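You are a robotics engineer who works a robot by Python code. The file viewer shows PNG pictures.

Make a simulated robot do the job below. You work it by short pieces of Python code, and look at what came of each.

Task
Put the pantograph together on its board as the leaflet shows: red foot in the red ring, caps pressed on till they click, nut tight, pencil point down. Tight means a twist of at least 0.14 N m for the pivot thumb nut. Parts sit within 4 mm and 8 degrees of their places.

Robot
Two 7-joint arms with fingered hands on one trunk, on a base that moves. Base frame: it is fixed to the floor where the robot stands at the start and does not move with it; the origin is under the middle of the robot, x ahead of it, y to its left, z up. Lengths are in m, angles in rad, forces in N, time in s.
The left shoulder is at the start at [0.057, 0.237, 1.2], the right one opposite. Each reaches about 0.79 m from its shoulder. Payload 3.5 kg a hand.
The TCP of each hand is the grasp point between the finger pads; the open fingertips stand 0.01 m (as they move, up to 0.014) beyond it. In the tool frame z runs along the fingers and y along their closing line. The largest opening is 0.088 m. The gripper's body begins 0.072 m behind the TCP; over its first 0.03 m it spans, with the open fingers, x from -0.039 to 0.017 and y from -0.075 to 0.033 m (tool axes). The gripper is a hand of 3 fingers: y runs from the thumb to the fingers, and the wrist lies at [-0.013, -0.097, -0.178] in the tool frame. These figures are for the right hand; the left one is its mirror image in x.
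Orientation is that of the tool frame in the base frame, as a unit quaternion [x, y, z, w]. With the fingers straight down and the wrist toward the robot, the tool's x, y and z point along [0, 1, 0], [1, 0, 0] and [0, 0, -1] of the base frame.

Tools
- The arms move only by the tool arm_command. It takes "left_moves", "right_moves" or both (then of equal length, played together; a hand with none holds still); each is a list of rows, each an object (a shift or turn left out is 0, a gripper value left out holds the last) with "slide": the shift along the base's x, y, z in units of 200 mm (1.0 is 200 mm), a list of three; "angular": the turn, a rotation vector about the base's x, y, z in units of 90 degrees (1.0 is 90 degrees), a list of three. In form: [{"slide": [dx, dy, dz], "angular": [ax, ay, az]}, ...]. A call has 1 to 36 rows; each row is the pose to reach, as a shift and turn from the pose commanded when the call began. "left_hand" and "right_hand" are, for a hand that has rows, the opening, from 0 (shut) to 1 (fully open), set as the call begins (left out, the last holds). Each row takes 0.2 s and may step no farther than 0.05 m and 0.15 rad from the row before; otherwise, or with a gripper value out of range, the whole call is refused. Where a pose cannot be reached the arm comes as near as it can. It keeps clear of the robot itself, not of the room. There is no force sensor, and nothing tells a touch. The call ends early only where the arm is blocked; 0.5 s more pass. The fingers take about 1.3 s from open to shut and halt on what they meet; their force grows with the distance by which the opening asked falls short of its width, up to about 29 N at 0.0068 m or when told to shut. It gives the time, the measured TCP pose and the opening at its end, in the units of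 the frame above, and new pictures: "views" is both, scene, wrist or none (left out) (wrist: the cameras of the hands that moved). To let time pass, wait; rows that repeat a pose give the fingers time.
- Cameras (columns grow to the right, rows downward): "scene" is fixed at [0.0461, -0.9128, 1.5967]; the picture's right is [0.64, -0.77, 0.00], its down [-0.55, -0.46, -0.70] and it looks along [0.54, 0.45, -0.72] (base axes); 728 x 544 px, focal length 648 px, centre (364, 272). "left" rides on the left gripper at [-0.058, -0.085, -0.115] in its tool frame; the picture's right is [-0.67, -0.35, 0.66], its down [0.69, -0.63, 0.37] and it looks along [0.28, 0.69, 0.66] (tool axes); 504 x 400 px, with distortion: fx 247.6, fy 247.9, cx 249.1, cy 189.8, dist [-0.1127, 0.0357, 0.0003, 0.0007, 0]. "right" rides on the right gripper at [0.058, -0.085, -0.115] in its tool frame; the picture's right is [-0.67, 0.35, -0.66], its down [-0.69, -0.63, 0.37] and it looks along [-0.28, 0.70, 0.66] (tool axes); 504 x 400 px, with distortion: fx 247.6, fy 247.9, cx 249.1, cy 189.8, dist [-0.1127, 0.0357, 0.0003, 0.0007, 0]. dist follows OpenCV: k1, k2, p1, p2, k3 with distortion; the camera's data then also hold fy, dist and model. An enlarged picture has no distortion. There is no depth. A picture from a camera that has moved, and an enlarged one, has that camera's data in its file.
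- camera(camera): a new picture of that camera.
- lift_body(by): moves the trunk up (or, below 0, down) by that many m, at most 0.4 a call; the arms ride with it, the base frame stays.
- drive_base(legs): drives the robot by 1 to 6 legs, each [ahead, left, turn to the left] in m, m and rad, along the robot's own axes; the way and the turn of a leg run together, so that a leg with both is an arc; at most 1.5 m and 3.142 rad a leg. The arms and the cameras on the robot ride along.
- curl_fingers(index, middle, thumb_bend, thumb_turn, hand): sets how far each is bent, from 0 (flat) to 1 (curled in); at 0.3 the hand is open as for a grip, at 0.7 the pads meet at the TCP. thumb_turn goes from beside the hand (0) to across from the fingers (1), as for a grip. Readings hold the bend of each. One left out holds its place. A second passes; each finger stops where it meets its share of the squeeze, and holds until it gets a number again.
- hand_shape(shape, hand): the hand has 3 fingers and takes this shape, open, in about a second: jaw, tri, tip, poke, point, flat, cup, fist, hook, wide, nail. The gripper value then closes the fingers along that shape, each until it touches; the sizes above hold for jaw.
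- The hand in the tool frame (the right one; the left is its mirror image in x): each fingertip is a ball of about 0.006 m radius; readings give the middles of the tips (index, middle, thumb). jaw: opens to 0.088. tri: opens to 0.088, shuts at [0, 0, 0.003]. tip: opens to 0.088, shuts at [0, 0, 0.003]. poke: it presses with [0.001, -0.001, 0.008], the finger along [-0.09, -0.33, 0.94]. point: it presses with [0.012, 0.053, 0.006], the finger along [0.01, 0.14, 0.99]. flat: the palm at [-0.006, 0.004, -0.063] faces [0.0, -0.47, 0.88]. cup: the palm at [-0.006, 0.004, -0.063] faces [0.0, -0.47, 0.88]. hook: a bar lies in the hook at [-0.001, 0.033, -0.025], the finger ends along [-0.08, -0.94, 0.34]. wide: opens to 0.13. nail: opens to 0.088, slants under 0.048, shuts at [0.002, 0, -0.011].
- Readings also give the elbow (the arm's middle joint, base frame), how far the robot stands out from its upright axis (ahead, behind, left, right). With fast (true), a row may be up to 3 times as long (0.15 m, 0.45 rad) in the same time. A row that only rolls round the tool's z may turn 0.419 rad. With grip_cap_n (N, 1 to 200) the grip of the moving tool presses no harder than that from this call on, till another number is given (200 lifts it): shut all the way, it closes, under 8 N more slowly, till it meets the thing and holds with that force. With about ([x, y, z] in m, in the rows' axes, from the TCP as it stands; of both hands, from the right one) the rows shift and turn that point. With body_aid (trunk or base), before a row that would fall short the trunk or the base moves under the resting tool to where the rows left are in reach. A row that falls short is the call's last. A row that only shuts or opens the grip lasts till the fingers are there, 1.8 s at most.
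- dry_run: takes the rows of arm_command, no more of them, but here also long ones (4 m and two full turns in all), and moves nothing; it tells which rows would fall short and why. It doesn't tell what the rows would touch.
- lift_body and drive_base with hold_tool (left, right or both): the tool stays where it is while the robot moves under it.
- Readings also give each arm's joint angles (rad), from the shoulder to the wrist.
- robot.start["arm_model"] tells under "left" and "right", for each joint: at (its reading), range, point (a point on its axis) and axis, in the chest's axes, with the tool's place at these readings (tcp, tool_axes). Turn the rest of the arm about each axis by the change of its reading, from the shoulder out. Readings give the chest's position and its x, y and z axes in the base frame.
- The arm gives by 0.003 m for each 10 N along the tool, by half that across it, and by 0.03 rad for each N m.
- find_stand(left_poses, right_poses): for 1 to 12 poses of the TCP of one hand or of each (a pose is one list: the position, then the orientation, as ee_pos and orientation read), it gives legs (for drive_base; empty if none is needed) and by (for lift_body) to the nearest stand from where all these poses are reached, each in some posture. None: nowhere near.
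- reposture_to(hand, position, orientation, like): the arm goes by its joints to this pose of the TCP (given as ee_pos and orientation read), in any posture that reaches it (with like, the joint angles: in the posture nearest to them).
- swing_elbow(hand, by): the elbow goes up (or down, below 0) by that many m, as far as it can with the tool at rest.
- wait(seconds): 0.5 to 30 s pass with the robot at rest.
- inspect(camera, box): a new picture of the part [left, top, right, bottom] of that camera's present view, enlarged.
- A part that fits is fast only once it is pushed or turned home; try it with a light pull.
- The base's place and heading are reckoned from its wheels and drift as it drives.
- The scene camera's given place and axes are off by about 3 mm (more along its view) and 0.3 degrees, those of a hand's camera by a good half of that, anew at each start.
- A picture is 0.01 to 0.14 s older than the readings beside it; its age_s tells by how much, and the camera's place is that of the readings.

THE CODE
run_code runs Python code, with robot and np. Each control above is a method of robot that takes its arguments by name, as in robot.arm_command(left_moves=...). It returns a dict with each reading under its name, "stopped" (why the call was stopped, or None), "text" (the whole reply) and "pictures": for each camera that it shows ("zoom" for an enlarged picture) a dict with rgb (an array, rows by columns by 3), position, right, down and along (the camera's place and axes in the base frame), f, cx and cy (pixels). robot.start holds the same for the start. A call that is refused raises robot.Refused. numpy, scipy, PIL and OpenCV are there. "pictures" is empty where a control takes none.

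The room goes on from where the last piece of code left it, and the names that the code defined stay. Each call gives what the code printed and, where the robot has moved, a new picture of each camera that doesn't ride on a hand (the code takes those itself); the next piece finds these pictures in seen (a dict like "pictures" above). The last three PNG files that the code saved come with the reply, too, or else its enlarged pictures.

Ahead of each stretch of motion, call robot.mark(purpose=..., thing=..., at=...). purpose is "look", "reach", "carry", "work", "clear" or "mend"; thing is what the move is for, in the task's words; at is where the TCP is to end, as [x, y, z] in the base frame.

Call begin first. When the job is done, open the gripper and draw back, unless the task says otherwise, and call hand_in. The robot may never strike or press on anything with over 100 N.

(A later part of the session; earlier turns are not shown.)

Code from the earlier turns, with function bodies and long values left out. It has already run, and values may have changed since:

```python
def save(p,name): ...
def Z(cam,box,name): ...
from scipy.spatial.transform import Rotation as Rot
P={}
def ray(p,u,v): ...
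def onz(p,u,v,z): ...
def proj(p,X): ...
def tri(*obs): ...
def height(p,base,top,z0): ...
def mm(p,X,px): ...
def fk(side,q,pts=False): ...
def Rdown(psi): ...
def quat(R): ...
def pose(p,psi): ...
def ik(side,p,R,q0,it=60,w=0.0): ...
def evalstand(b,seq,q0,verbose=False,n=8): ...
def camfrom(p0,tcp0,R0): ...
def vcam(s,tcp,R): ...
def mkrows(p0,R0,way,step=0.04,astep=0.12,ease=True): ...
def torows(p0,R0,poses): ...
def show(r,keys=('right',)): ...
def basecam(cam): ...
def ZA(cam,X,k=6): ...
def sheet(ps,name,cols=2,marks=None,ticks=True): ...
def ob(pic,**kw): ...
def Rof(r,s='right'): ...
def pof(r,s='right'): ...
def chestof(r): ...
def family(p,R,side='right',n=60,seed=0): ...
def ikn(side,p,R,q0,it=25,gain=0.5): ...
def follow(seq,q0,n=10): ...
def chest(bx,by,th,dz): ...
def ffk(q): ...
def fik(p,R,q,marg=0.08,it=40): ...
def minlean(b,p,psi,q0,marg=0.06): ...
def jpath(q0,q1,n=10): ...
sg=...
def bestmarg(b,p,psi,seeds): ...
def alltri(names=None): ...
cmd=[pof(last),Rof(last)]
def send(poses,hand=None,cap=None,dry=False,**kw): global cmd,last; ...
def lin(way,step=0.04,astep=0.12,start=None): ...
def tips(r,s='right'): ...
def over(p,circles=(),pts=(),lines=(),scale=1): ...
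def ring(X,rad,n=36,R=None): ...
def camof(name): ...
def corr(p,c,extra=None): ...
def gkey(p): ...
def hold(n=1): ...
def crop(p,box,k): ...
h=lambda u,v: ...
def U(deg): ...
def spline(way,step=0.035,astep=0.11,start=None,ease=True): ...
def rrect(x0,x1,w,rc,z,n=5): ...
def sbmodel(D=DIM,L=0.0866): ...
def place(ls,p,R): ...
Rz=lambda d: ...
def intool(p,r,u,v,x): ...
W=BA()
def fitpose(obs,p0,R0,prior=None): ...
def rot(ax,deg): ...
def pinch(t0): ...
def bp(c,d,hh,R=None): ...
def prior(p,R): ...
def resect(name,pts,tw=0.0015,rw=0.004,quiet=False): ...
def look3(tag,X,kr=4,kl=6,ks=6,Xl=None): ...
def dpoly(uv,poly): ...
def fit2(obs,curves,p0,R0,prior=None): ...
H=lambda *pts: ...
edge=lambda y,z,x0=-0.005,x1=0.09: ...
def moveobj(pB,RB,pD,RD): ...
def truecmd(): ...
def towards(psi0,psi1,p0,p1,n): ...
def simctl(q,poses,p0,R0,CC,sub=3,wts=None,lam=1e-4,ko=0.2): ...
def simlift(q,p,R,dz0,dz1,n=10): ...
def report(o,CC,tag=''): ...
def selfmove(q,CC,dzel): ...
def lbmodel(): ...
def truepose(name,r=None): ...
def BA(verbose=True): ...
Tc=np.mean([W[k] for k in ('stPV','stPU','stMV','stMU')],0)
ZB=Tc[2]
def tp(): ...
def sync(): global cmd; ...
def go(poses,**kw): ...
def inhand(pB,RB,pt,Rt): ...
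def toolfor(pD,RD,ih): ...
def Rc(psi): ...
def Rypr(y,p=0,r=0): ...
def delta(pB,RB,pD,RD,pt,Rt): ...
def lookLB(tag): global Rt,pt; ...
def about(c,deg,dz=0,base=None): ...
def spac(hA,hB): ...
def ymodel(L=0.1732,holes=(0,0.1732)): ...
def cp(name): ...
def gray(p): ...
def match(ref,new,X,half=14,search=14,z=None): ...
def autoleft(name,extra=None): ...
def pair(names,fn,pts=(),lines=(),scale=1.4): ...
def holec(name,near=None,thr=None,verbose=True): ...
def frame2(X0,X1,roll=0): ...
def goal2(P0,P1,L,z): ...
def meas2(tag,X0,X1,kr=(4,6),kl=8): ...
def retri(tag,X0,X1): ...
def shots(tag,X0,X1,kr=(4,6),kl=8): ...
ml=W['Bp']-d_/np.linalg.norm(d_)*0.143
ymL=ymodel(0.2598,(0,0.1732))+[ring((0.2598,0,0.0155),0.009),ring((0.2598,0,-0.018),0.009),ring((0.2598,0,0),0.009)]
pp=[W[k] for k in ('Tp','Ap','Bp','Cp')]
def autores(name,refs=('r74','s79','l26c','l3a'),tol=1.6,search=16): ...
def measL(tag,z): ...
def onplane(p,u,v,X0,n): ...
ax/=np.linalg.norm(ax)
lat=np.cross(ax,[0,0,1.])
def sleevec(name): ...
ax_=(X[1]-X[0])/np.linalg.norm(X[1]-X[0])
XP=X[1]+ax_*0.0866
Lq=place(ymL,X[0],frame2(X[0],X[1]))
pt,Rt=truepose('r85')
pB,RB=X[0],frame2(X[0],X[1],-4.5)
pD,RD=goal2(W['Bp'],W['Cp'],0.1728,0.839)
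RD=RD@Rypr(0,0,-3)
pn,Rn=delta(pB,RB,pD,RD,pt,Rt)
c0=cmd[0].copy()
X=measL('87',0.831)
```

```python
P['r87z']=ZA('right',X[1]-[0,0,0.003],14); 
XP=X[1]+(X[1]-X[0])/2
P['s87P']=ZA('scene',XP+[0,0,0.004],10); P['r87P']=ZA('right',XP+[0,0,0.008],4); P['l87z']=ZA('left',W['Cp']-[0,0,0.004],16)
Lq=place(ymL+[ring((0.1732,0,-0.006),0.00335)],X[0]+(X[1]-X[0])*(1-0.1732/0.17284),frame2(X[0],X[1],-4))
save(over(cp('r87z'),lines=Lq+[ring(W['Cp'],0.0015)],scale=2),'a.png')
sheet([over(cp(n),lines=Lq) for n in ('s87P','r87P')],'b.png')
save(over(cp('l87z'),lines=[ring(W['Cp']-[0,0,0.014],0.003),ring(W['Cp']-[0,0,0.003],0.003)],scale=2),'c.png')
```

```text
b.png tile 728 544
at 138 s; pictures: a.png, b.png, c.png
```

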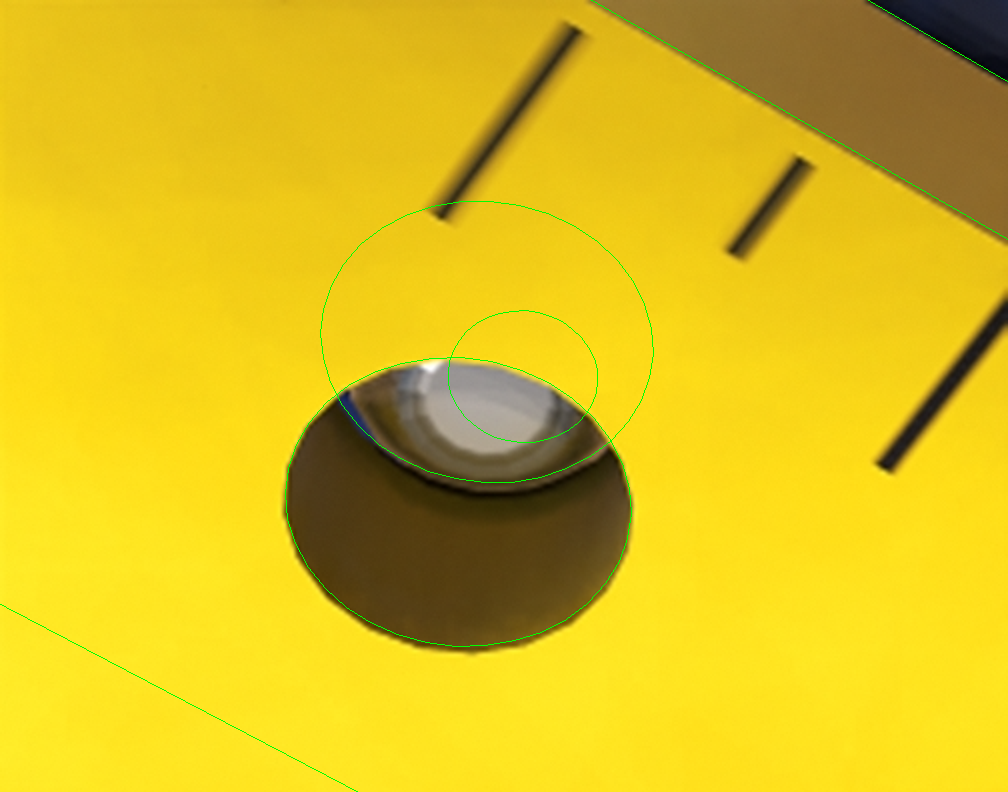

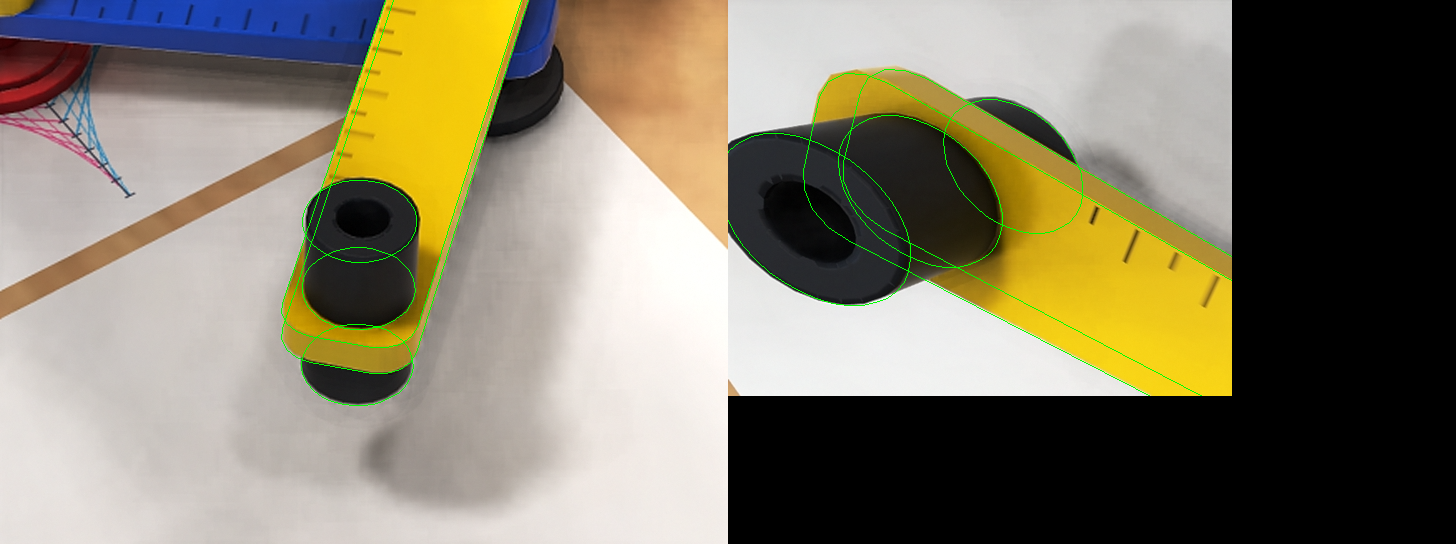

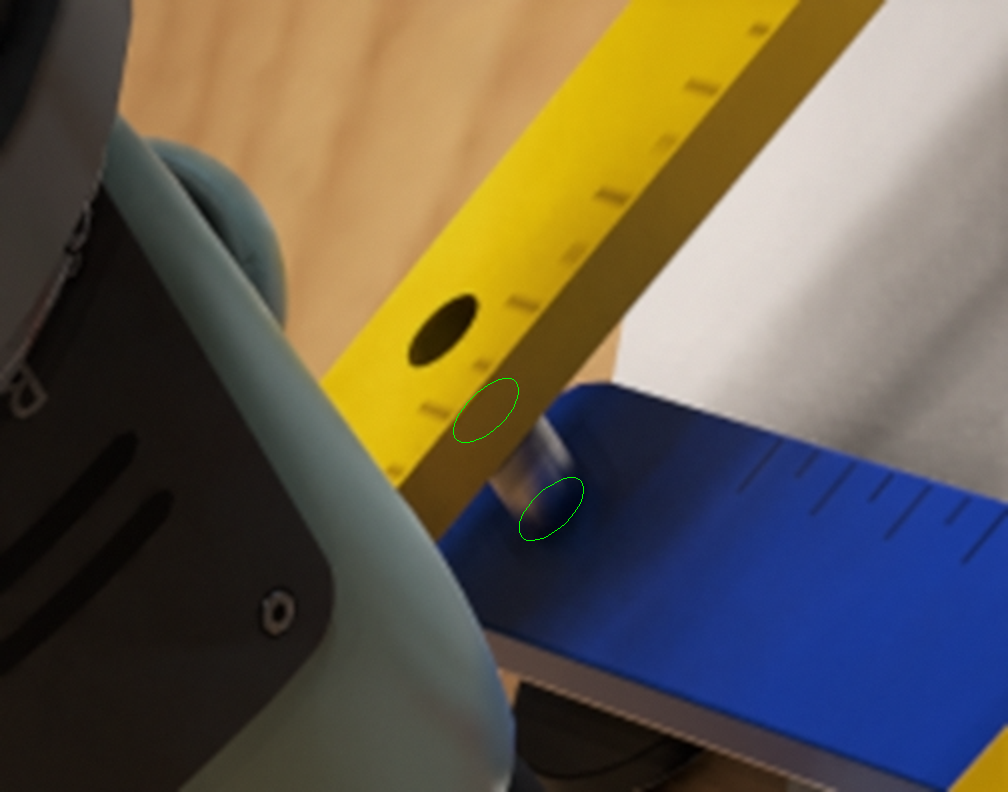

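```python
c0=cmd[0].copy(); sh=-ax*0.0012-lat*0.0002
r=go([(c0+sh,cmd[1]),(c0+sh+[0,0,-0.002],cmd[1])])
X=measL('88',0.829)
```

```text
t 139.0 stopped None
right [ 0.6297 -0.35    0.8248] psi 99.60 zaxis [ 0.2923 -0.8276 -0.4792] w 0.0003 q [ 1.72  0.42 -2.    1.42  1.86 -1.42 -0.02] elbow [0.5003, -0.4491, 1.1759]
  err mm [-1.6 -1.   0.5] deg [-0.18 -0.08  0.1 ]
  true [ 0.6306 -0.3494  0.8256] err mm [-0.7 -0.4  1.2] deg [-0.21 -0.02  0.09] tips [[0.0043, 0.0042, 0.0037], [-0.0082, 0.0016, 0.0022], [0.0007, -0.005, 0.001]]
left resected {'stPV': np.float64(0.5), 'stMU': np.float64(0.6), 'stMV': np.float64(0.3), 'pd': np.float64(0.4), 'pc': np.float64(0.3)}
r88 resected {'stPU': 0.5, 'stPV': 0.3, 'stMV': 0.3} [-0.1  0.3  0.1]
l88B no hole
B (array([ 0.0248, -0.9328,  1.6195]), [0.0]) off mm [-721.1 -668.9  789.6]
C (array([ 0.5978, -0.3495,  0.8333]), [0.0001, 0.0001, 0.0001]) off mm [0.4 0.4 3.7]
a.png tile 728 544
b.png tile 504 396
spacing 1.1343247479730305
at 139 s; pictures: scene, a.png, b.png
```

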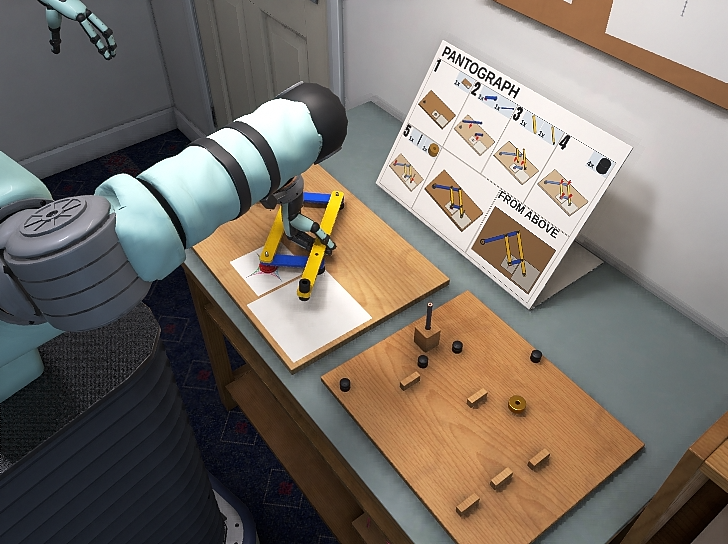

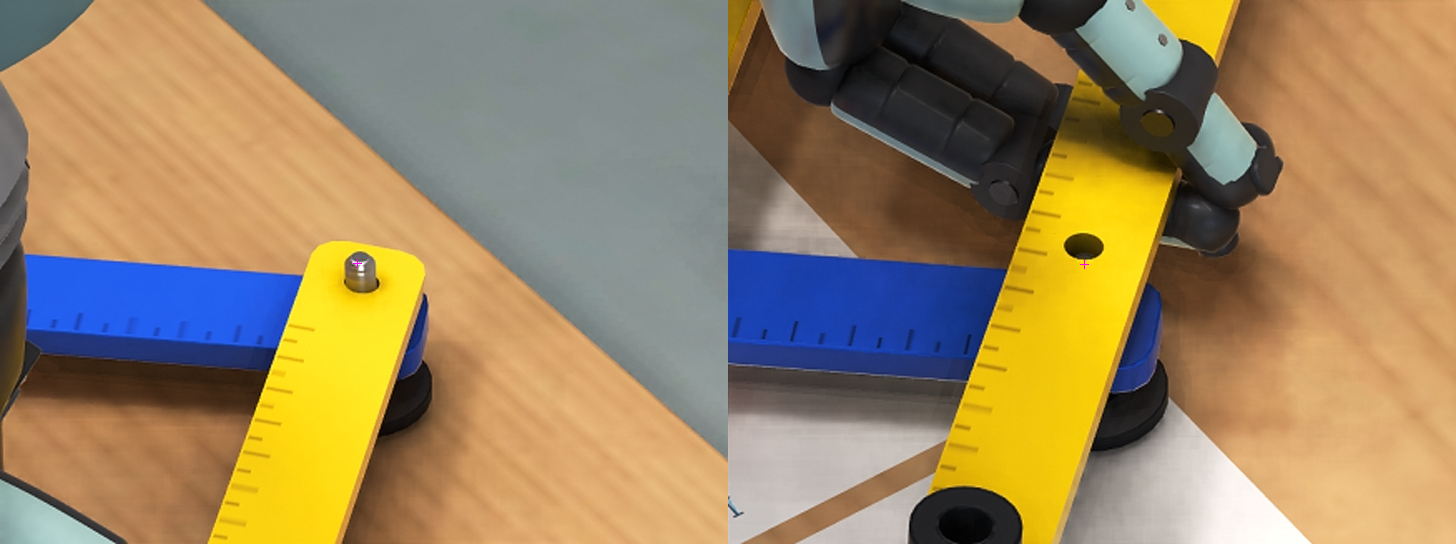

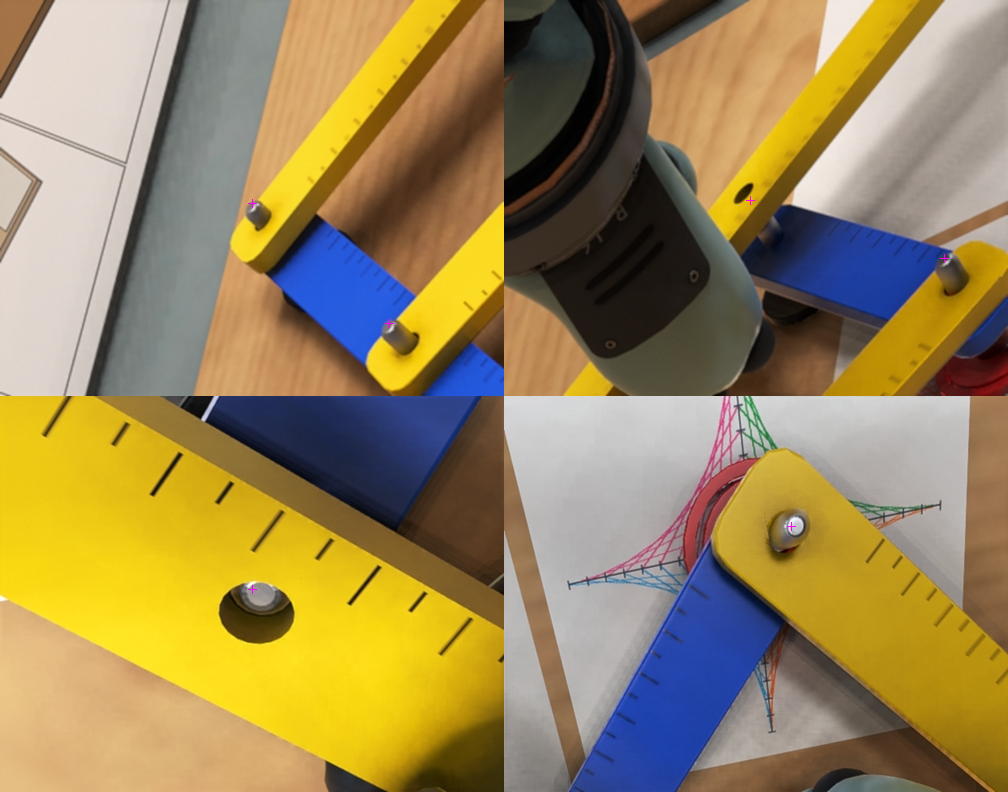

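```python
r=robot.curl_fingers(index=0.67,middle=0.67,thumb_bend=0.3,hand='right'); last=r; show(r); print(r['right_fingertips'],r['right_bend'])
P['s89']=ZA('scene',ml+[-0.015,0.01,0.0],6); save(over(P['s89'],scale=2),'a.png')
P['r89']=ZA('right',W['Cp'],4); save(over(cp('r89'),pts=pp,scale=2),'b.png')
```

```text
t 140.3 stopped None
right [ 0.6296 -0.3497  0.825 ] psi 99.69 zaxis [ 0.2949 -0.8268 -0.479 ] w 0.0325 q [ 1.72  0.42 -2.    1.42  1.86 -1.42 -0.02] elbow [0.4988, -0.451, 1.1766]
[[0.0047, 0.0063, 0.003], [-0.0094, 0.0094, 0.0034], [-0.0061, -0.04, 0.0031]] [0.7, 0.67, 0.33, 1.0]
at 140 s; pictures: scene, a.png, b.png
```

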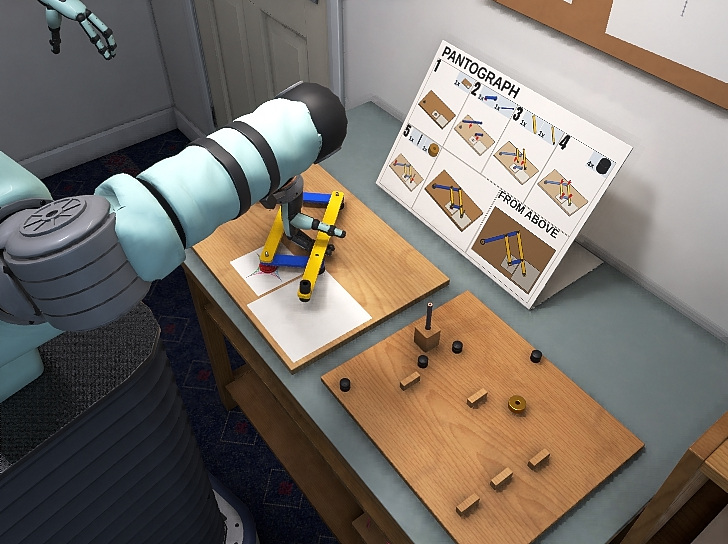

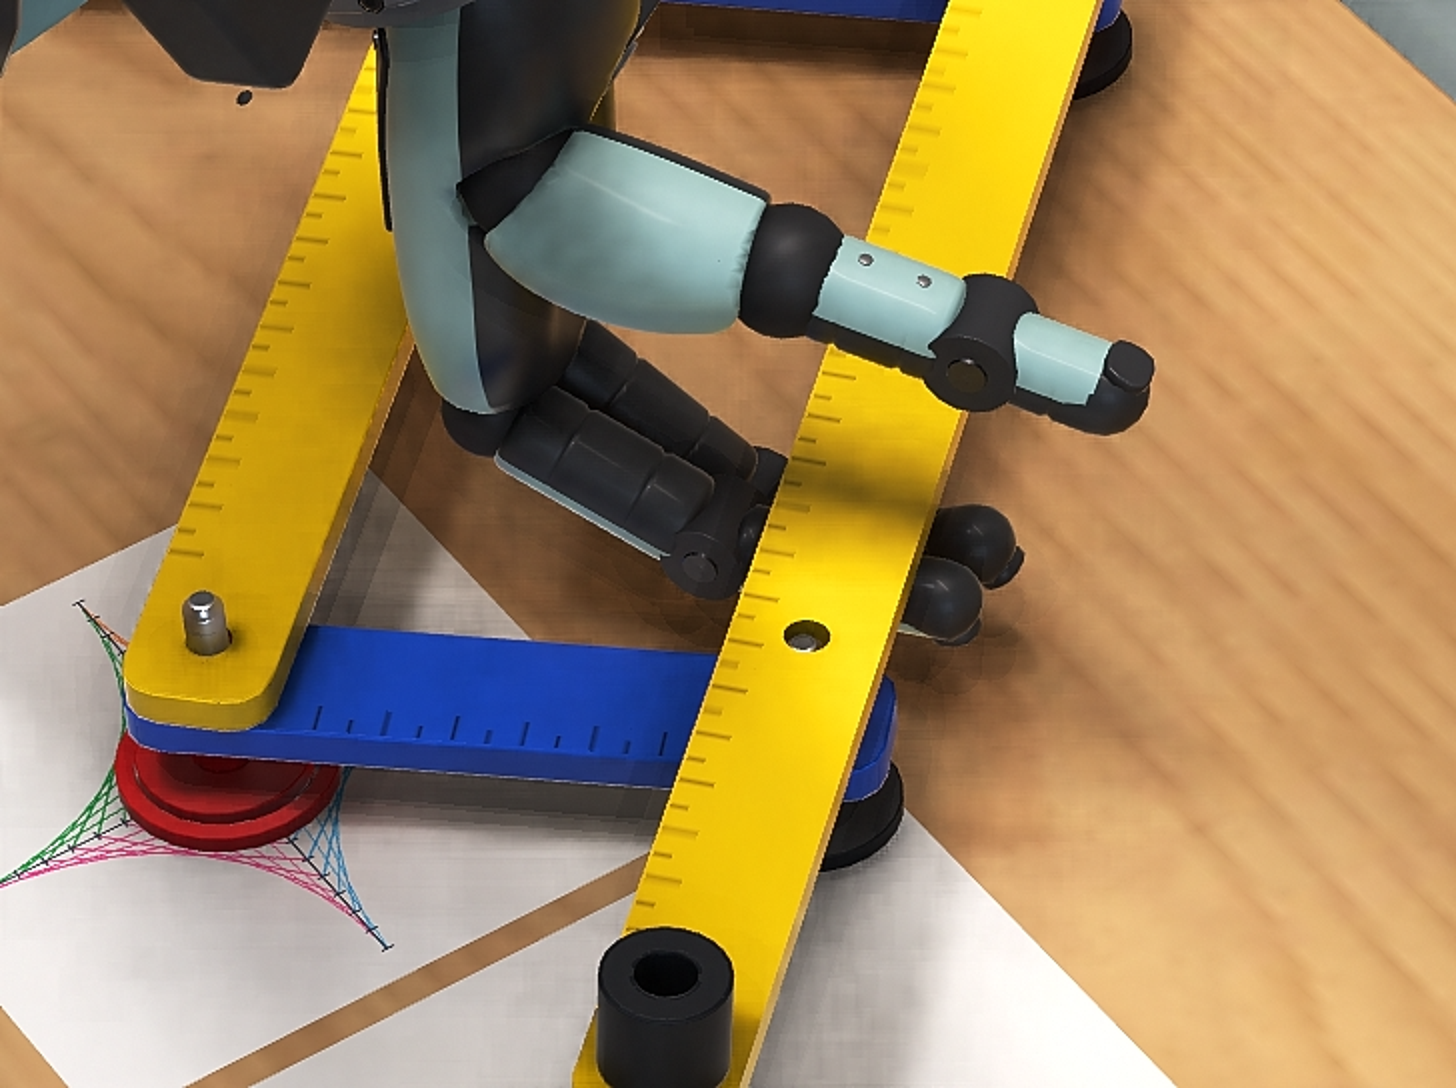

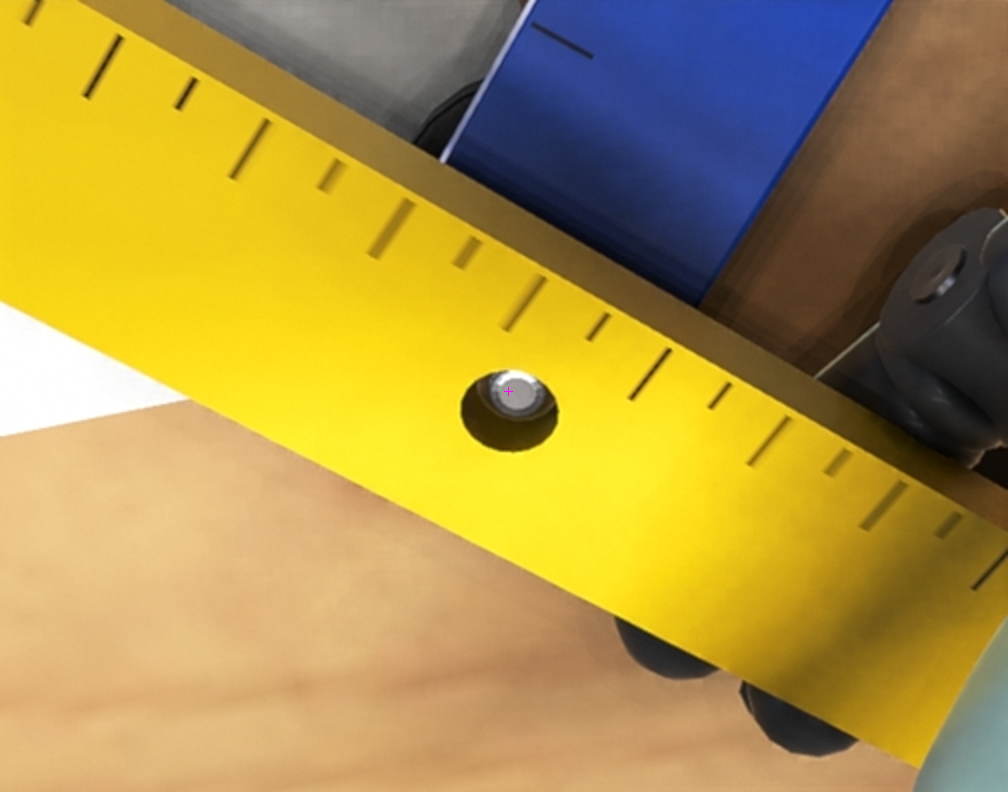

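```python
def handcaps(r):
    I,M,T=np.array(r['right_fingertips'])
    mI=np.array([0.012,0.0244,-0.0665]); mM=np.array([-0.012,0.0244,-0.0665])
    pI=np.array([0.009,0.024+(I[1]-0.0069)*0.5,-0.0283]); pM=np.array([-0.0105,0.024+(M[1]-0.0069)*0.5,-0.0283])
    return {'Id':(I,pI,0.007),'Md':(M,pM,0.007),'Ip':(pI,mI,0.0088),'Mp':(pM,mM,0.0088),'backI':(mI,np.array([0.008,0.002,-0.095]),0.011),'backM':(mM,np.array([-0.012,0.002,-0.095]),0.011),'th':(T,np.array([0,-0.035,-0.045]),0.009)}
def boxd(X,A,B,w,z0,z1,ext=0.012):
    d=(B-A)[:2]; Ln=np.linalg.norm(d); d=d/Ln; v=X[:,:2]-A[:2]; a=v@d; l=v@np.array([-d[1],d[0]])
    q=np.c_[np.maximum(-ext-a,a-Ln-ext),np.abs(l)-w,np.maximum(z0-X[:,2],X[:,2]-z1)]
    return np.linalg.norm(np.maximum(q,0),axis=1)+np.minimum(q.max(1),0)
def clear(p,R,caps_):
    out={}
    obst={'LY':(W['Bp'],W['Cp']+ax*0.0866,0.011,0.8157,0.8217),'SY':(W['Ap'],W['Tp'],0.011,0.8157,0.8217),'SB':(W['Tp'],W['Cp'],0.011,0.8097,0.8157)}
    for k,(a,b,rr) in caps_.items():
        Xs=p+np.linspace(a,b,15)@R.T
        for o,bb in obst.items(): out.setdefault(o,[]).append((boxd(Xs,*bb).min()-rr,k))
        out.setdefault('board',[]).append((Xs[:,2].min()-rr-ZB,k))
    return {o:(round(min(v)[0]*1000,1),min(v)[1]) for o,v in out.items()}
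hc=handcaps(last); autores('r88'); pt,Rt=truepose('r88'); print(pt,cmd[0])
for dz in (0,-0.008,-0.010,-0.012): print(dz,clear(pt+[0,0,dz],Rt,hc))
c0=cmd[0].copy()
r=go([(c0+[0,0,-0.0035],cmd[1]),(c0+[0,0,-0.007],cmd[1]),(c0+[0,0,-0.0102],cmd[1])])
P['s90']=ZA('scene',ml+[-0.015,0.01,0.0],6); save(over(P['s90'],scale=2),'a.png')
P['r90']=ZA('right',Tc,2.6); autores('r90'); P['r90C']=ZA('right',W['Cp'],3); save(over(cp('r90C'),pts=pp,scale=2),'b.png')
```

```text
r88 resected {'stPU': 0.5, 'stPV': 0.3, 'stMV': 0.3} [-0.1  0.3  0.1]
[ 0.631  -0.3496  0.8256] [ 0.6313 -0.349   0.8243]
0 {'LY': (np.float64(-9.5), 'Id'), 'SY': (np.float64(13.9), 'backI'), 'SB': (np.float64(7.0), 'Id'), 'board': (np.float64(13.4), 'Ip')}
-0.008 {'LY': (np.float64(-1.6), 'Id'), 'SY': (np.float64(10.4), 'backI'), 'SB': (np.float64(6.8), 'Id'), 'board': (np.float64(5.4), 'Ip')}
-0.01 {'LY': (np.float64(0.4), 'Id'), 'SY': (np.float64(9.7), 'backI'), 'SB': (np.float64(6.9), 'Id'), 'board': (np.float64(3.4), 'Ip')}
-0.012 {'LY': (np.float64(2.4), 'Id'), 'SY': (np.float64(9.0), 'backI'), 'SB': (np.float64(7.2), 'Id'), 'board': (np.float64(1.4), 'Ip')}
t 141.5 stopped None
right [ 0.6288 -0.3509  0.8165] psi 99.37 zaxis [ 0.2953 -0.8224 -0.4862] w 0.0423 q [ 1.7   0.41 -2.    1.41  1.84 -1.41 -0.03] elbow [0.4978, -0.4489, 1.1691]
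  err mm [-2.5 -1.9  2.4] deg [ 0.35 -0.2   0.24]
  true [ 0.6305 -0.348   0.8174] err mm [-0.8  1.   3.2] deg [ 0.31 -0.12  0.16] tips [[0.0065, 0.0079, 0.0027], [-0.0087, 0.0056, 0.0014], [-0.0065, -0.0486, 0.0005]]
r90 resected {'stPU': 0.6, 'stPV': 0.4, 'stMV': 0.3} [-0.9  0.5 -0.2]
at 141 s; pictures: scene, a.png, b.png
```

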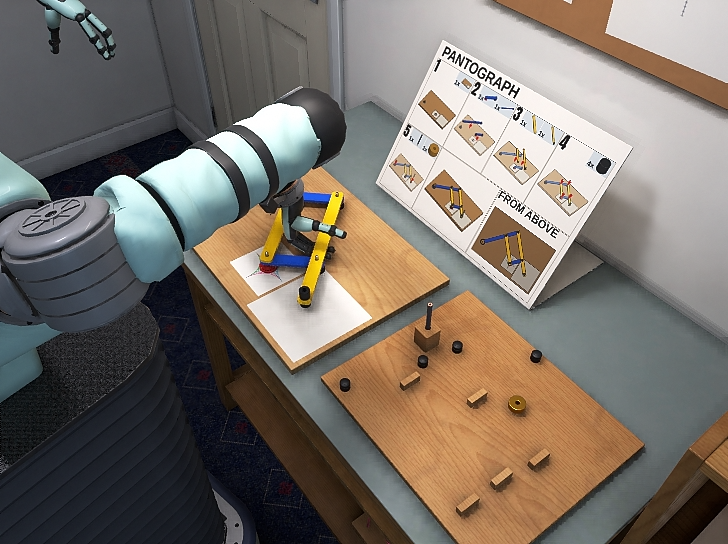

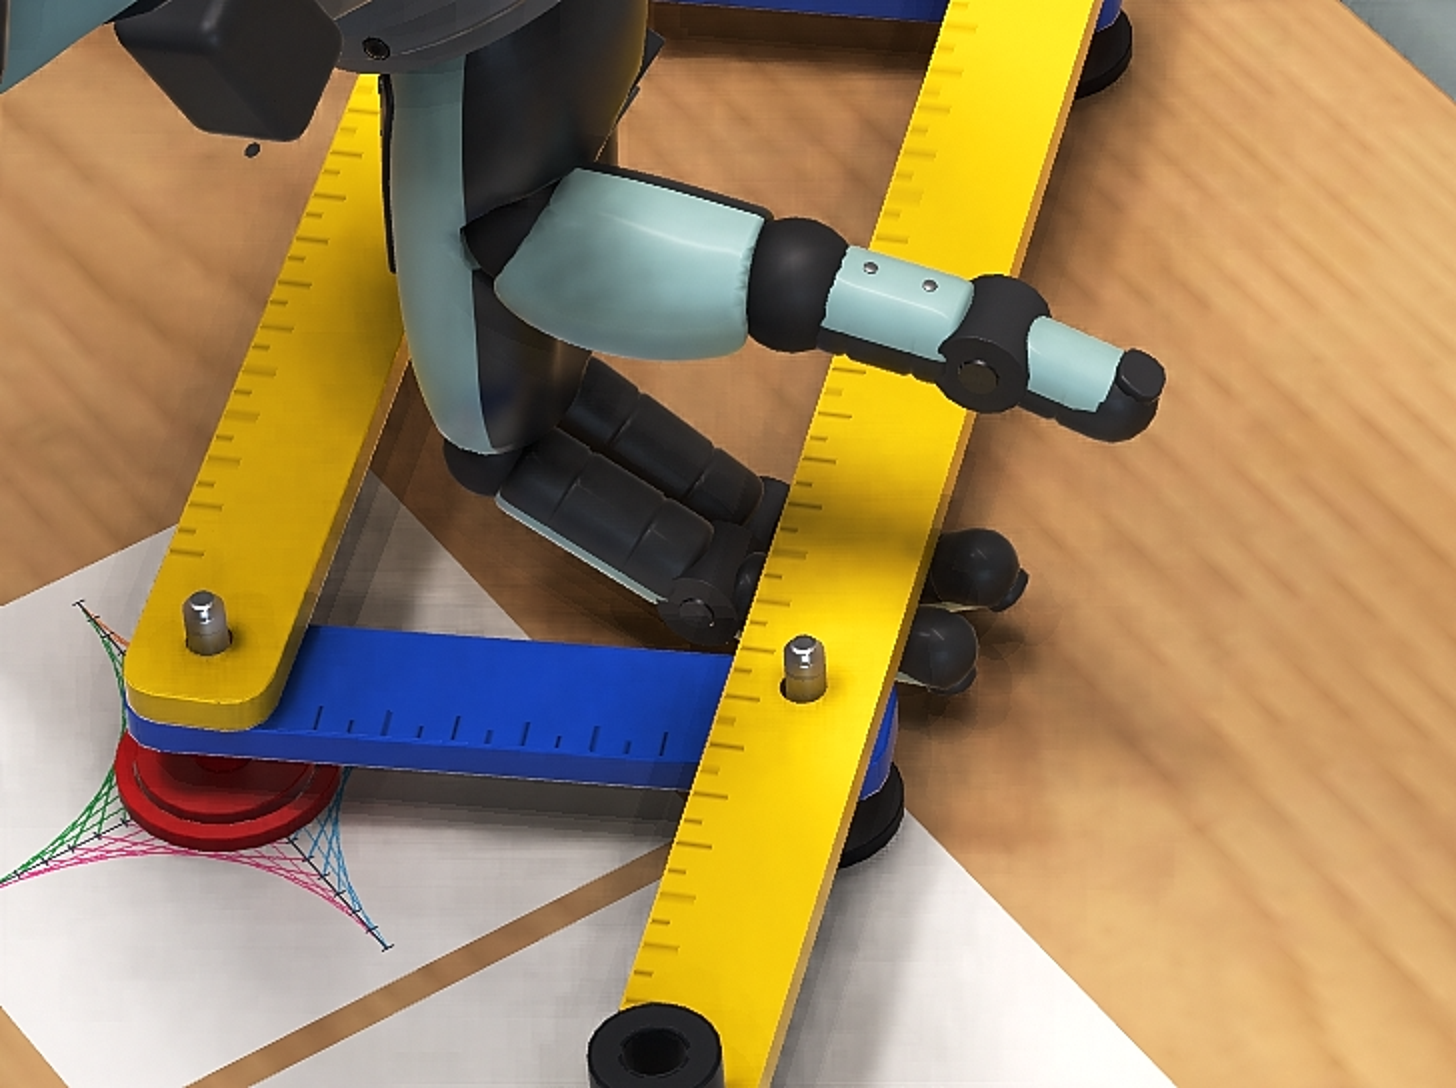

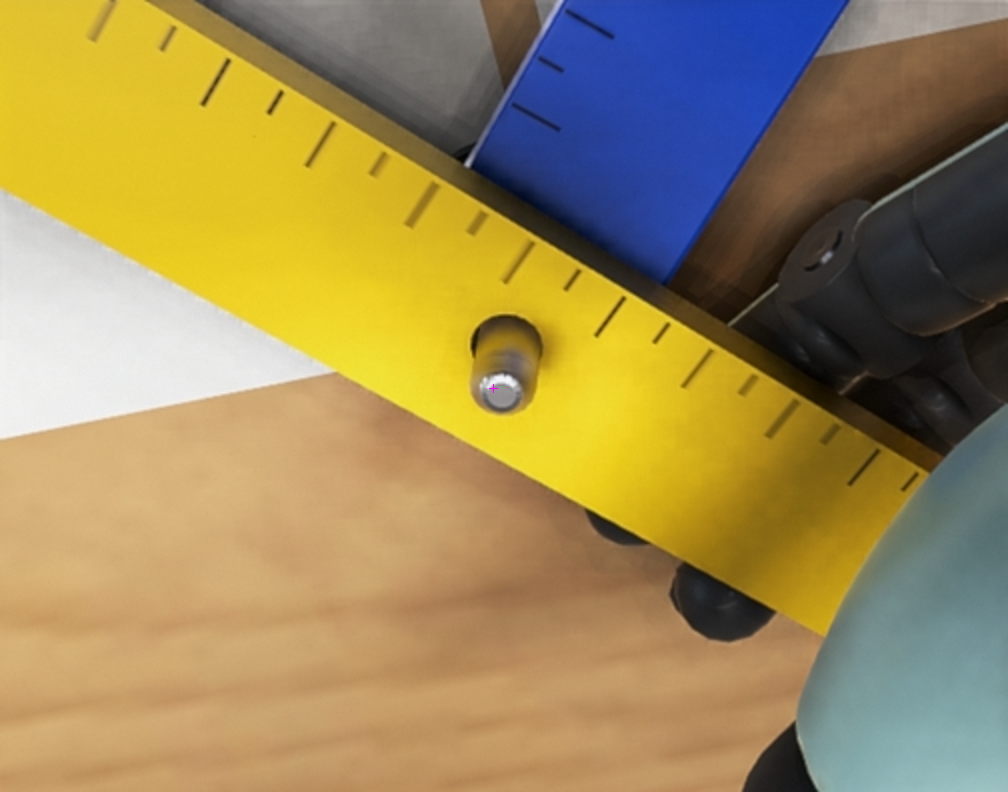

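```python
pt,Rt=truepose('r90'); print(pt,cmd[0])
t=tri((cp('s90'),*h(692,611)),(cp('r90C'),*h(824,252))); print('PIP axle',t,Rt.T@(t[0]-pt))
t=tri((cp('s90'),*h(975,565)),(cp('r90C'),*h(722,590))); print('mid tip',t,Rt.T@(t[0]-pt))
t=tri((cp('s90'),*h(804,642)),(cp('r90C'),*h(501,395))); print('pin C',t)
hc=handcaps(last); print(clear(pt,Rt,hc))
P['l90']=ZA('left',Tc,6); autoleft('l90'); P['l90h']=ZA('left',pt+lat*0.02-[0,0,0.01],9); P['s90h']=ZA('scene',pt+lat*0.01-[0,0,0.01],12)
save(over(P['l90h'],scale=2),'a.png');save(over(P['s90h'],scale=2),'b.png')
```

```text
[ 0.6305 -0.3492  0.8177] [ 0.6313 -0.349   0.8141]
PIP axle (array([ 0.606 , -0.3191,  0.8119]), [0.0004, 0.0004]) [ 0.0149  0.0216 -0.0292]
mid tip (array([ 0.6382, -0.3452,  0.8133]), [0.0001, 0.0001]) [-0.0082  0.0051  0.0012]
pin C (array([ 0.598 , -0.3494,  0.8302]), [0.0, 0.0])
{'LY': (np.float64(-3.9), 'Md'), 'SY': (np.float64(10.1), 'backI'), 'SB': (np.float64(5.0), 'Id'), 'board': (np.float64(5.0), 'Ip')}
left resected {'stPV': np.float64(0.3), 'stMU': np.float64(0.1), 'stMV': np.float64(0.2), 'pd': np.float64(0.3), 'pc': np.float64(0.3)}
at 141 s; pictures: a.png, b.png
```

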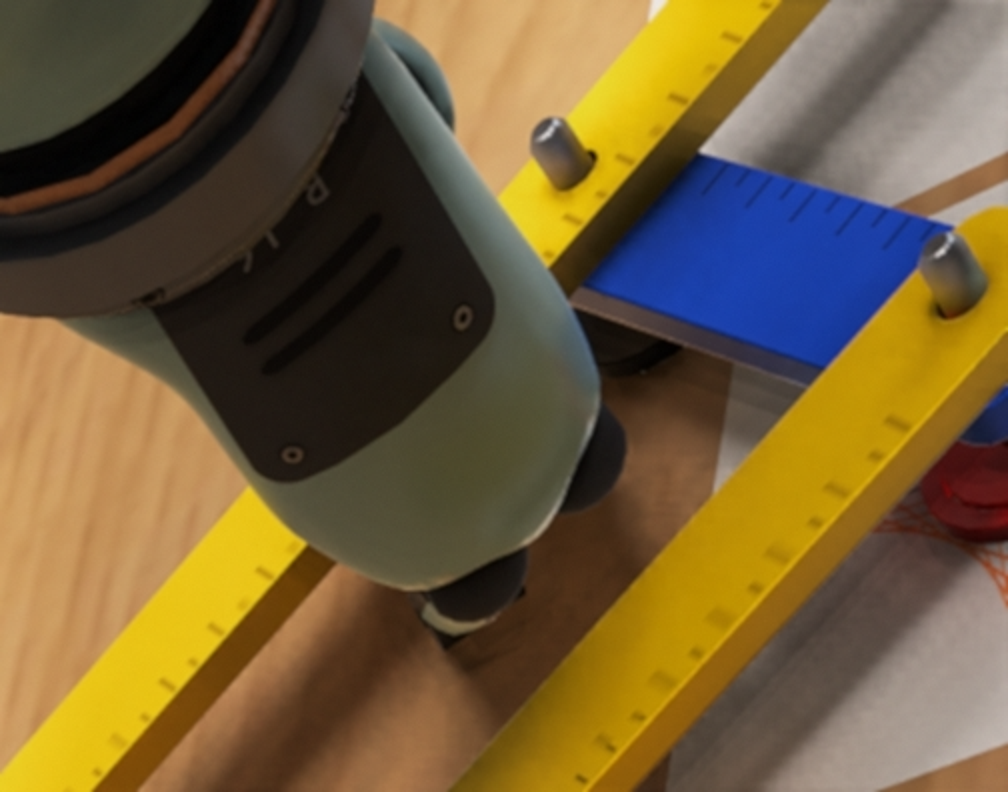

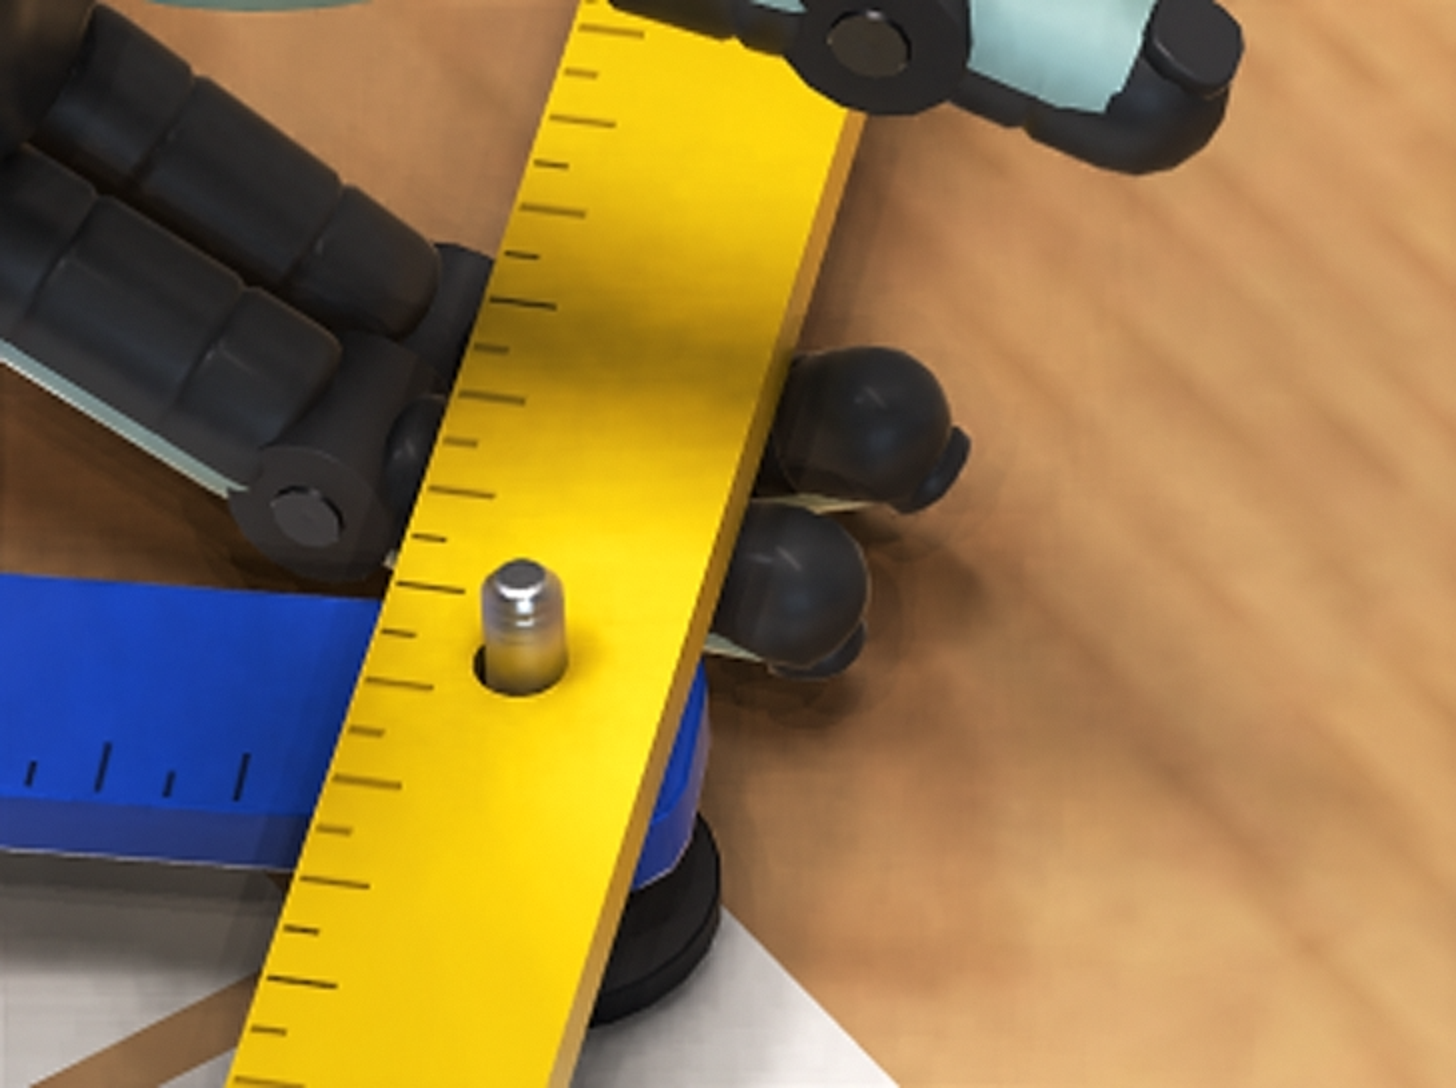

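```python
def zon(p,u,v,xy):
    o,d=ray(p,u,v); t=((np.array(xy[:2])-o[:2])@d[:2])/(d[:2]@d[:2]); return (o+t*d)
print('bar top at C',zon(cp('s90h'),*h(521,664),(0.598,-0.3494)),'pin top',zon(cp('s90h'),*h(518,577),(0.598,-0.3494)))
print('T', zon(cp('s90'),*h(209,637),W['Tp']),zon(cp('s90'),*h(203,599),W['Tp']))
for z in (ZB,0.80,0.805):
    Xq=onz(cp('l90h'),*h(449,649),z); print(z,Xq,Rt.T@(Xq-pt))
for z in (0.805,0.81,0.815):
    Xq=onz(cp('s90h'),*h(455,246),z); print(z,Xq,Rt.T@(Xq-pt))
print(last['right_bend'],last['right_fingertips'])
r2=robot.camera(camera='right'); print({k:r2[k] for k in r2 if k.startswith('right_') and k!='right_joint angles'})
```

```text
bar top at C [ 0.5977 -0.3491  0.8211] pin top [ 0.5978 -0.3493  0.8298]
T [ 0.5494 -0.278   0.823 ] [ 0.5493 -0.278   0.8305]
0.7956065359820176 [ 0.6362 -0.3071  0.7956] [-0.0162  0.0392 -0.0223]
0.8 [ 0.6341 -0.3011  0.8   ] [-0.0163  0.0384 -0.0299]
0.805 [ 0.6317 -0.2943  0.805 ] [-0.0164  0.0376 -0.0387]
0.805 [ 0.6387 -0.3033  0.805 ] [-0.0205  0.0326 -0.0292]
0.81 [ 0.635  -0.3071  0.81  ] [-0.0161  0.0267 -0.0295]
0.815 [ 0.6312 -0.311   0.815 ] [-0.0118  0.0208 -0.0299]
[0.68, 0.7, 0.36, 1.0] [[0.0065, 0.0079, 0.0027], [-0.0087, 0.0056, 0.0014], [-0.0065, -0.0486, 0.0005]]
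{}
at 141 s; pictures: none, as the robot has not moved
```

```python
def hc2(My):
    I=np.array([0.0065,0.0085,0.0027]); M=np.array([-0.009,My,0.002]); T=np.array([-0.0065,-0.0486,0.0005])
    mI=np.array([0.012,0.0244,-0.0665]); mM=np.array([-0.012,0.027,-0.0665]); pI=np.array([0.009,0.023,-0.029]); pM=np.array([-0.0105,0.029+(My-0.0056)*0.5,-0.029])
    return {'Id':(I,pI,0.0062),'Md':(M,pM,0.0062),'Ip':(pI,mI,0.0088),'Mp':(pM,mM,0.0105),'backI':(mI,np.array([0.008,0.002,-0.095]),0.011),'backM':(mM,np.array([-0.012,0.002,-0.095]),0.011),'th':(T,np.array([0,-0.04,-0.045]),0.009)}
hc=hc2(0.008); print(clear(pt,Rt,hc2(0.0056)))
piv=pt+Rt@np.array([-0.002,0.008,0.002])
def exitpose(s,dz,th,al=0):
    D=Rot.from_rotvec(ax*np.radians(th)*sg).as_matrix(); return piv+D@(pt-piv)+lat*s+[0,0,dz]-ax*al,D@Rt
sg=1
if (exitpose(0,0,10)[1][:,2])[2]>Rt[2,2]: sg=-1
for s in (0.002,0.006,0.01,0.015,0.02,0.025,0.03,0.035,0.04,0.045):
    best=None
    for th in range(0,46,2):
        for dz in np.arange(-0.008,0.0121,0.001):
            c=clear(*exitpose(s,dz,th,0.002),hc); sc=min(c['LY'][0],c['board'][0]+0.5,c['SY'][0]-3)
            if best is None or sc>best[0]: best=(sc,th,round(dz,3),c)
    print(s,best)
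```

```text
{'LY': (np.float64(-2.2), 'Md'), 'SY': (np.float64(10.1), 'backI'), 'SB': (np.float64(5.9), 'Id'), 'board': (np.float64(1.2), 'Mp')}
0.002 (np.float64(0.8), 10, np.float64(-0.006), {'LY': (np.float64(1.0), 'Id'), 'SY': (np.float64(14.4), 'backI'), 'SB': (np.float64(9.4), 'Id'), 'board': (np.float64(0.3), 'Mp')})
0.006 (np.float64(1.2), 12, np.float64(-0.006), {'LY': (np.float64(1.2), 'Id'), 'SY': (np.float64(13.2), 'backI'), 'SB': (np.float64(9.6), 'Id'), 'board': (np.float64(1.1), 'Id')})
0.01 (np.float64(1.8), 10, np.float64(-0.005), {'LY': (np.float64(2.0), 'Id'), 'SY': (np.float64(8.4), 'backI'), 'SB': (np.float64(9.4), 'Id'), 'board': (np.float64(1.3), 'Mp')})
0.015 (np.float64(2.6), 12, np.float64(-0.005), {'LY': (np.float64(2.8), 'Id'), 'SY': (np.float64(7.5), 'backI'), 'SB': (np.float64(9.7), 'Id'), 'board': (np.float64(2.1), 'Id')})
0.02 (np.float64(2.8), 18, np.float64(-0.005), {'LY': (np.float64(3.0), 'Md'), 'SY': (np.float64(12.0), 'Mp'), 'SB': (np.float64(9.9), 'Id'), 'board': (np.float64(2.3), 'Id')})
0.025 (np.float64(3.2), 30, np.float64(-0.005), {'LY': (np.float64(3.2), 'Md'), 'SY': (np.float64(18.0), 'Mp'), 'SB': (np.float64(10.1), 'Id'), 'board': (np.float64(2.7), 'Id')})
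0.03 (np.float64(4.2), 30, np.float64(-0.004), {'LY': (np.float64(4.3), 'Md'), 'SY': (np.float64(13.9), 'Mp'), 'SB': (np.float64(10.1), 'Id'), 'board': (np.float64(3.7), 'Id')})
0.035 (np.float64(5.5), 42, np.float64(-0.002), {'LY': (np.float64(5.5), 'Md'), 'SY': (np.float64(16.8), 'Mp'), 'SB': (np.float64(10.0), 'Id'), 'board': (np.float64(5.5), 'Md')})
0.04 (np.float64(8.0), 40, np.float64(0.0), {'LY': (np.float64(8.3), 'Md'), 'SY': (np.float64(11.7), 'Mp'), 'SB': (np.float64(10.2), 'Id'), 'board': (np.float64(7.5), 'Md')})
0.045 (np.float64(11.9), 40, np.float64(0.012), {'LY': (np.float64(11.9), 'Md'), 'SY': (np.float64(14.9), 'Mp'), 'SB': (np.float64(11.7), 'Id'), 'board': (np.float64(19.5), 'Md')})
at 141 s; pictures: none, as the robot has not moved
```

```python
path=[(0.001,-0.0048,6,0.0005),(0.004,-0.0068,12,0.001),(0.010,-0.0064,12,0.002),(0.016,-0.006,14,0.002),(0.022,-0.006,20,0.002),(0.028,-0.0055,27,0.002),(0.034,-0.004,34,0.002),(0.040,-0.0005,40,0.002),(0.044,0.010,45,0.002),(0.044,0.028,50,0.002),(0.042,0.048,55,0.002)]
ps=[exitpose(*a) for a in path]
prev=(pt,Rt)
for a,p_ in zip(path,ps):
    mid=((prev[0]+p_[0])/2,Rot.from_matrix([prev[1],p_[1]]).mean().as_matrix()); print(a,{k:float(v[0]) for k,v in clear(*p_,hc).items()},float(min(v[0] for v in clear(*mid,hc).values()))); prev=p_
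t=send(ps,dry=True)
if 'every row' in t:
    robot.mark(purpose='clear',thing='long yellow bar',at=[float(v) for v in ps[-1][0]])
    r=go(ps)
    P['l91']=ZA('left',ml+[0,0.04,0],3.2); autoleft('l91'); P['s91']=ZA('scene',ml,3); P['r91']=robot.camera(camera='right')['pictures']['right']
    save(over(P['r91'],scale=2),'a.png');save(over(cp('l91'),pts=pp,scale=2),'b.png');save(over(cp('s91'),pts=pp,scale=2),'c.png')
```

```text
(0.001, -0.0048, 6, 0.0005) {'LY': 1.4, 'SY': 12.2, 'SB': 7.5, 'board': -0.9} -0.4
(0.004, -0.0068, 12, 0.001) {'LY': 1.4, 'SY': 14.4, 'SB': 8.9, 'board': 0.3} -0.1
(0.01, -0.0064, 12, 0.002) {'LY': 2.7, 'SY': 9.8, 'SB': 10.0, 'board': 0.7} 0.5
(0.016, -0.006, 14, 0.002) {'LY': 3.6, 'SY': 8.6, 'SB': 10.1, 'board': 1.1} 0.9
(0.022, -0.006, 20, 0.002) {'LY': 4.1, 'SY': 11.7, 'SB': 10.4, 'board': 1.3} 1.2
(0.028, -0.0055, 27, 0.002) {'LY': 4.9, 'SY': 12.9, 'SB': 10.5, 'board': 2.1} 1.7
(0.034, -0.004, 34, 0.002) {'LY': 6.2, 'SY': 12.9, 'SB': 10.4, 'board': 3.7} 2.9
(0.04, -0.0005, 40, 0.002) {'LY': 8.5, 'SY': 11.5, 'SB': 10.2, 'board': 7.0} 5.4
(0.044, 0.01, 45, 0.002) {'LY': 10.9, 'SY': 17.0, 'SB': 11.1, 'board': 17.4} 9.0
(0.044, 0.028, 50, 0.002) {'LY': 16.9, 'SY': 35.1, 'SB': 21.8, 'board': 35.3} 12.1
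(0.042, 0.048, 55, 0.002) {'LY': 32.2, 'SY': 52.5, 'SB': 39.6, 'board': 55.2} 23.9
11 every row is in reach
right fingertips at the last pose, as now bent (base frame): [[0.605, -0.313, 0.859], [0.619, -0.31, 0.858], [0.636, -0.36, 0.866]]
t 144.3 stopped None
right [ 0.6122 -0.3159  0.8612] psi 110.27 zaxis [-0.0888 -0.163  -0.9826] w 0.0444 q [ 1.43  0.75 -1.48  1.33  2.49 -1.36 -0.82] elbow [0.4747, -0.5623, 1.1371]
  err mm [-1.8  0.9  0. ] deg [ 0.  -0.   0.2]
  true [ 0.6143 -0.3155  0.8617] err mm [0.3 1.3 0.5] deg [0.03 0.01 0.09] tips [[0.0046, 0.0089, 0.0032], [-0.0083, 0.0098, 0.0037], [-0.0066, -0.0488, 0.0016]]
left resected {'stMU': np.float64(0.2), 'stMV': np.float64(0.3), 'pd': np.float64(0.3), 'pc': np.float64(0.3)}
at 144 s; pictures: scene, a.png, b.png, c.png
```

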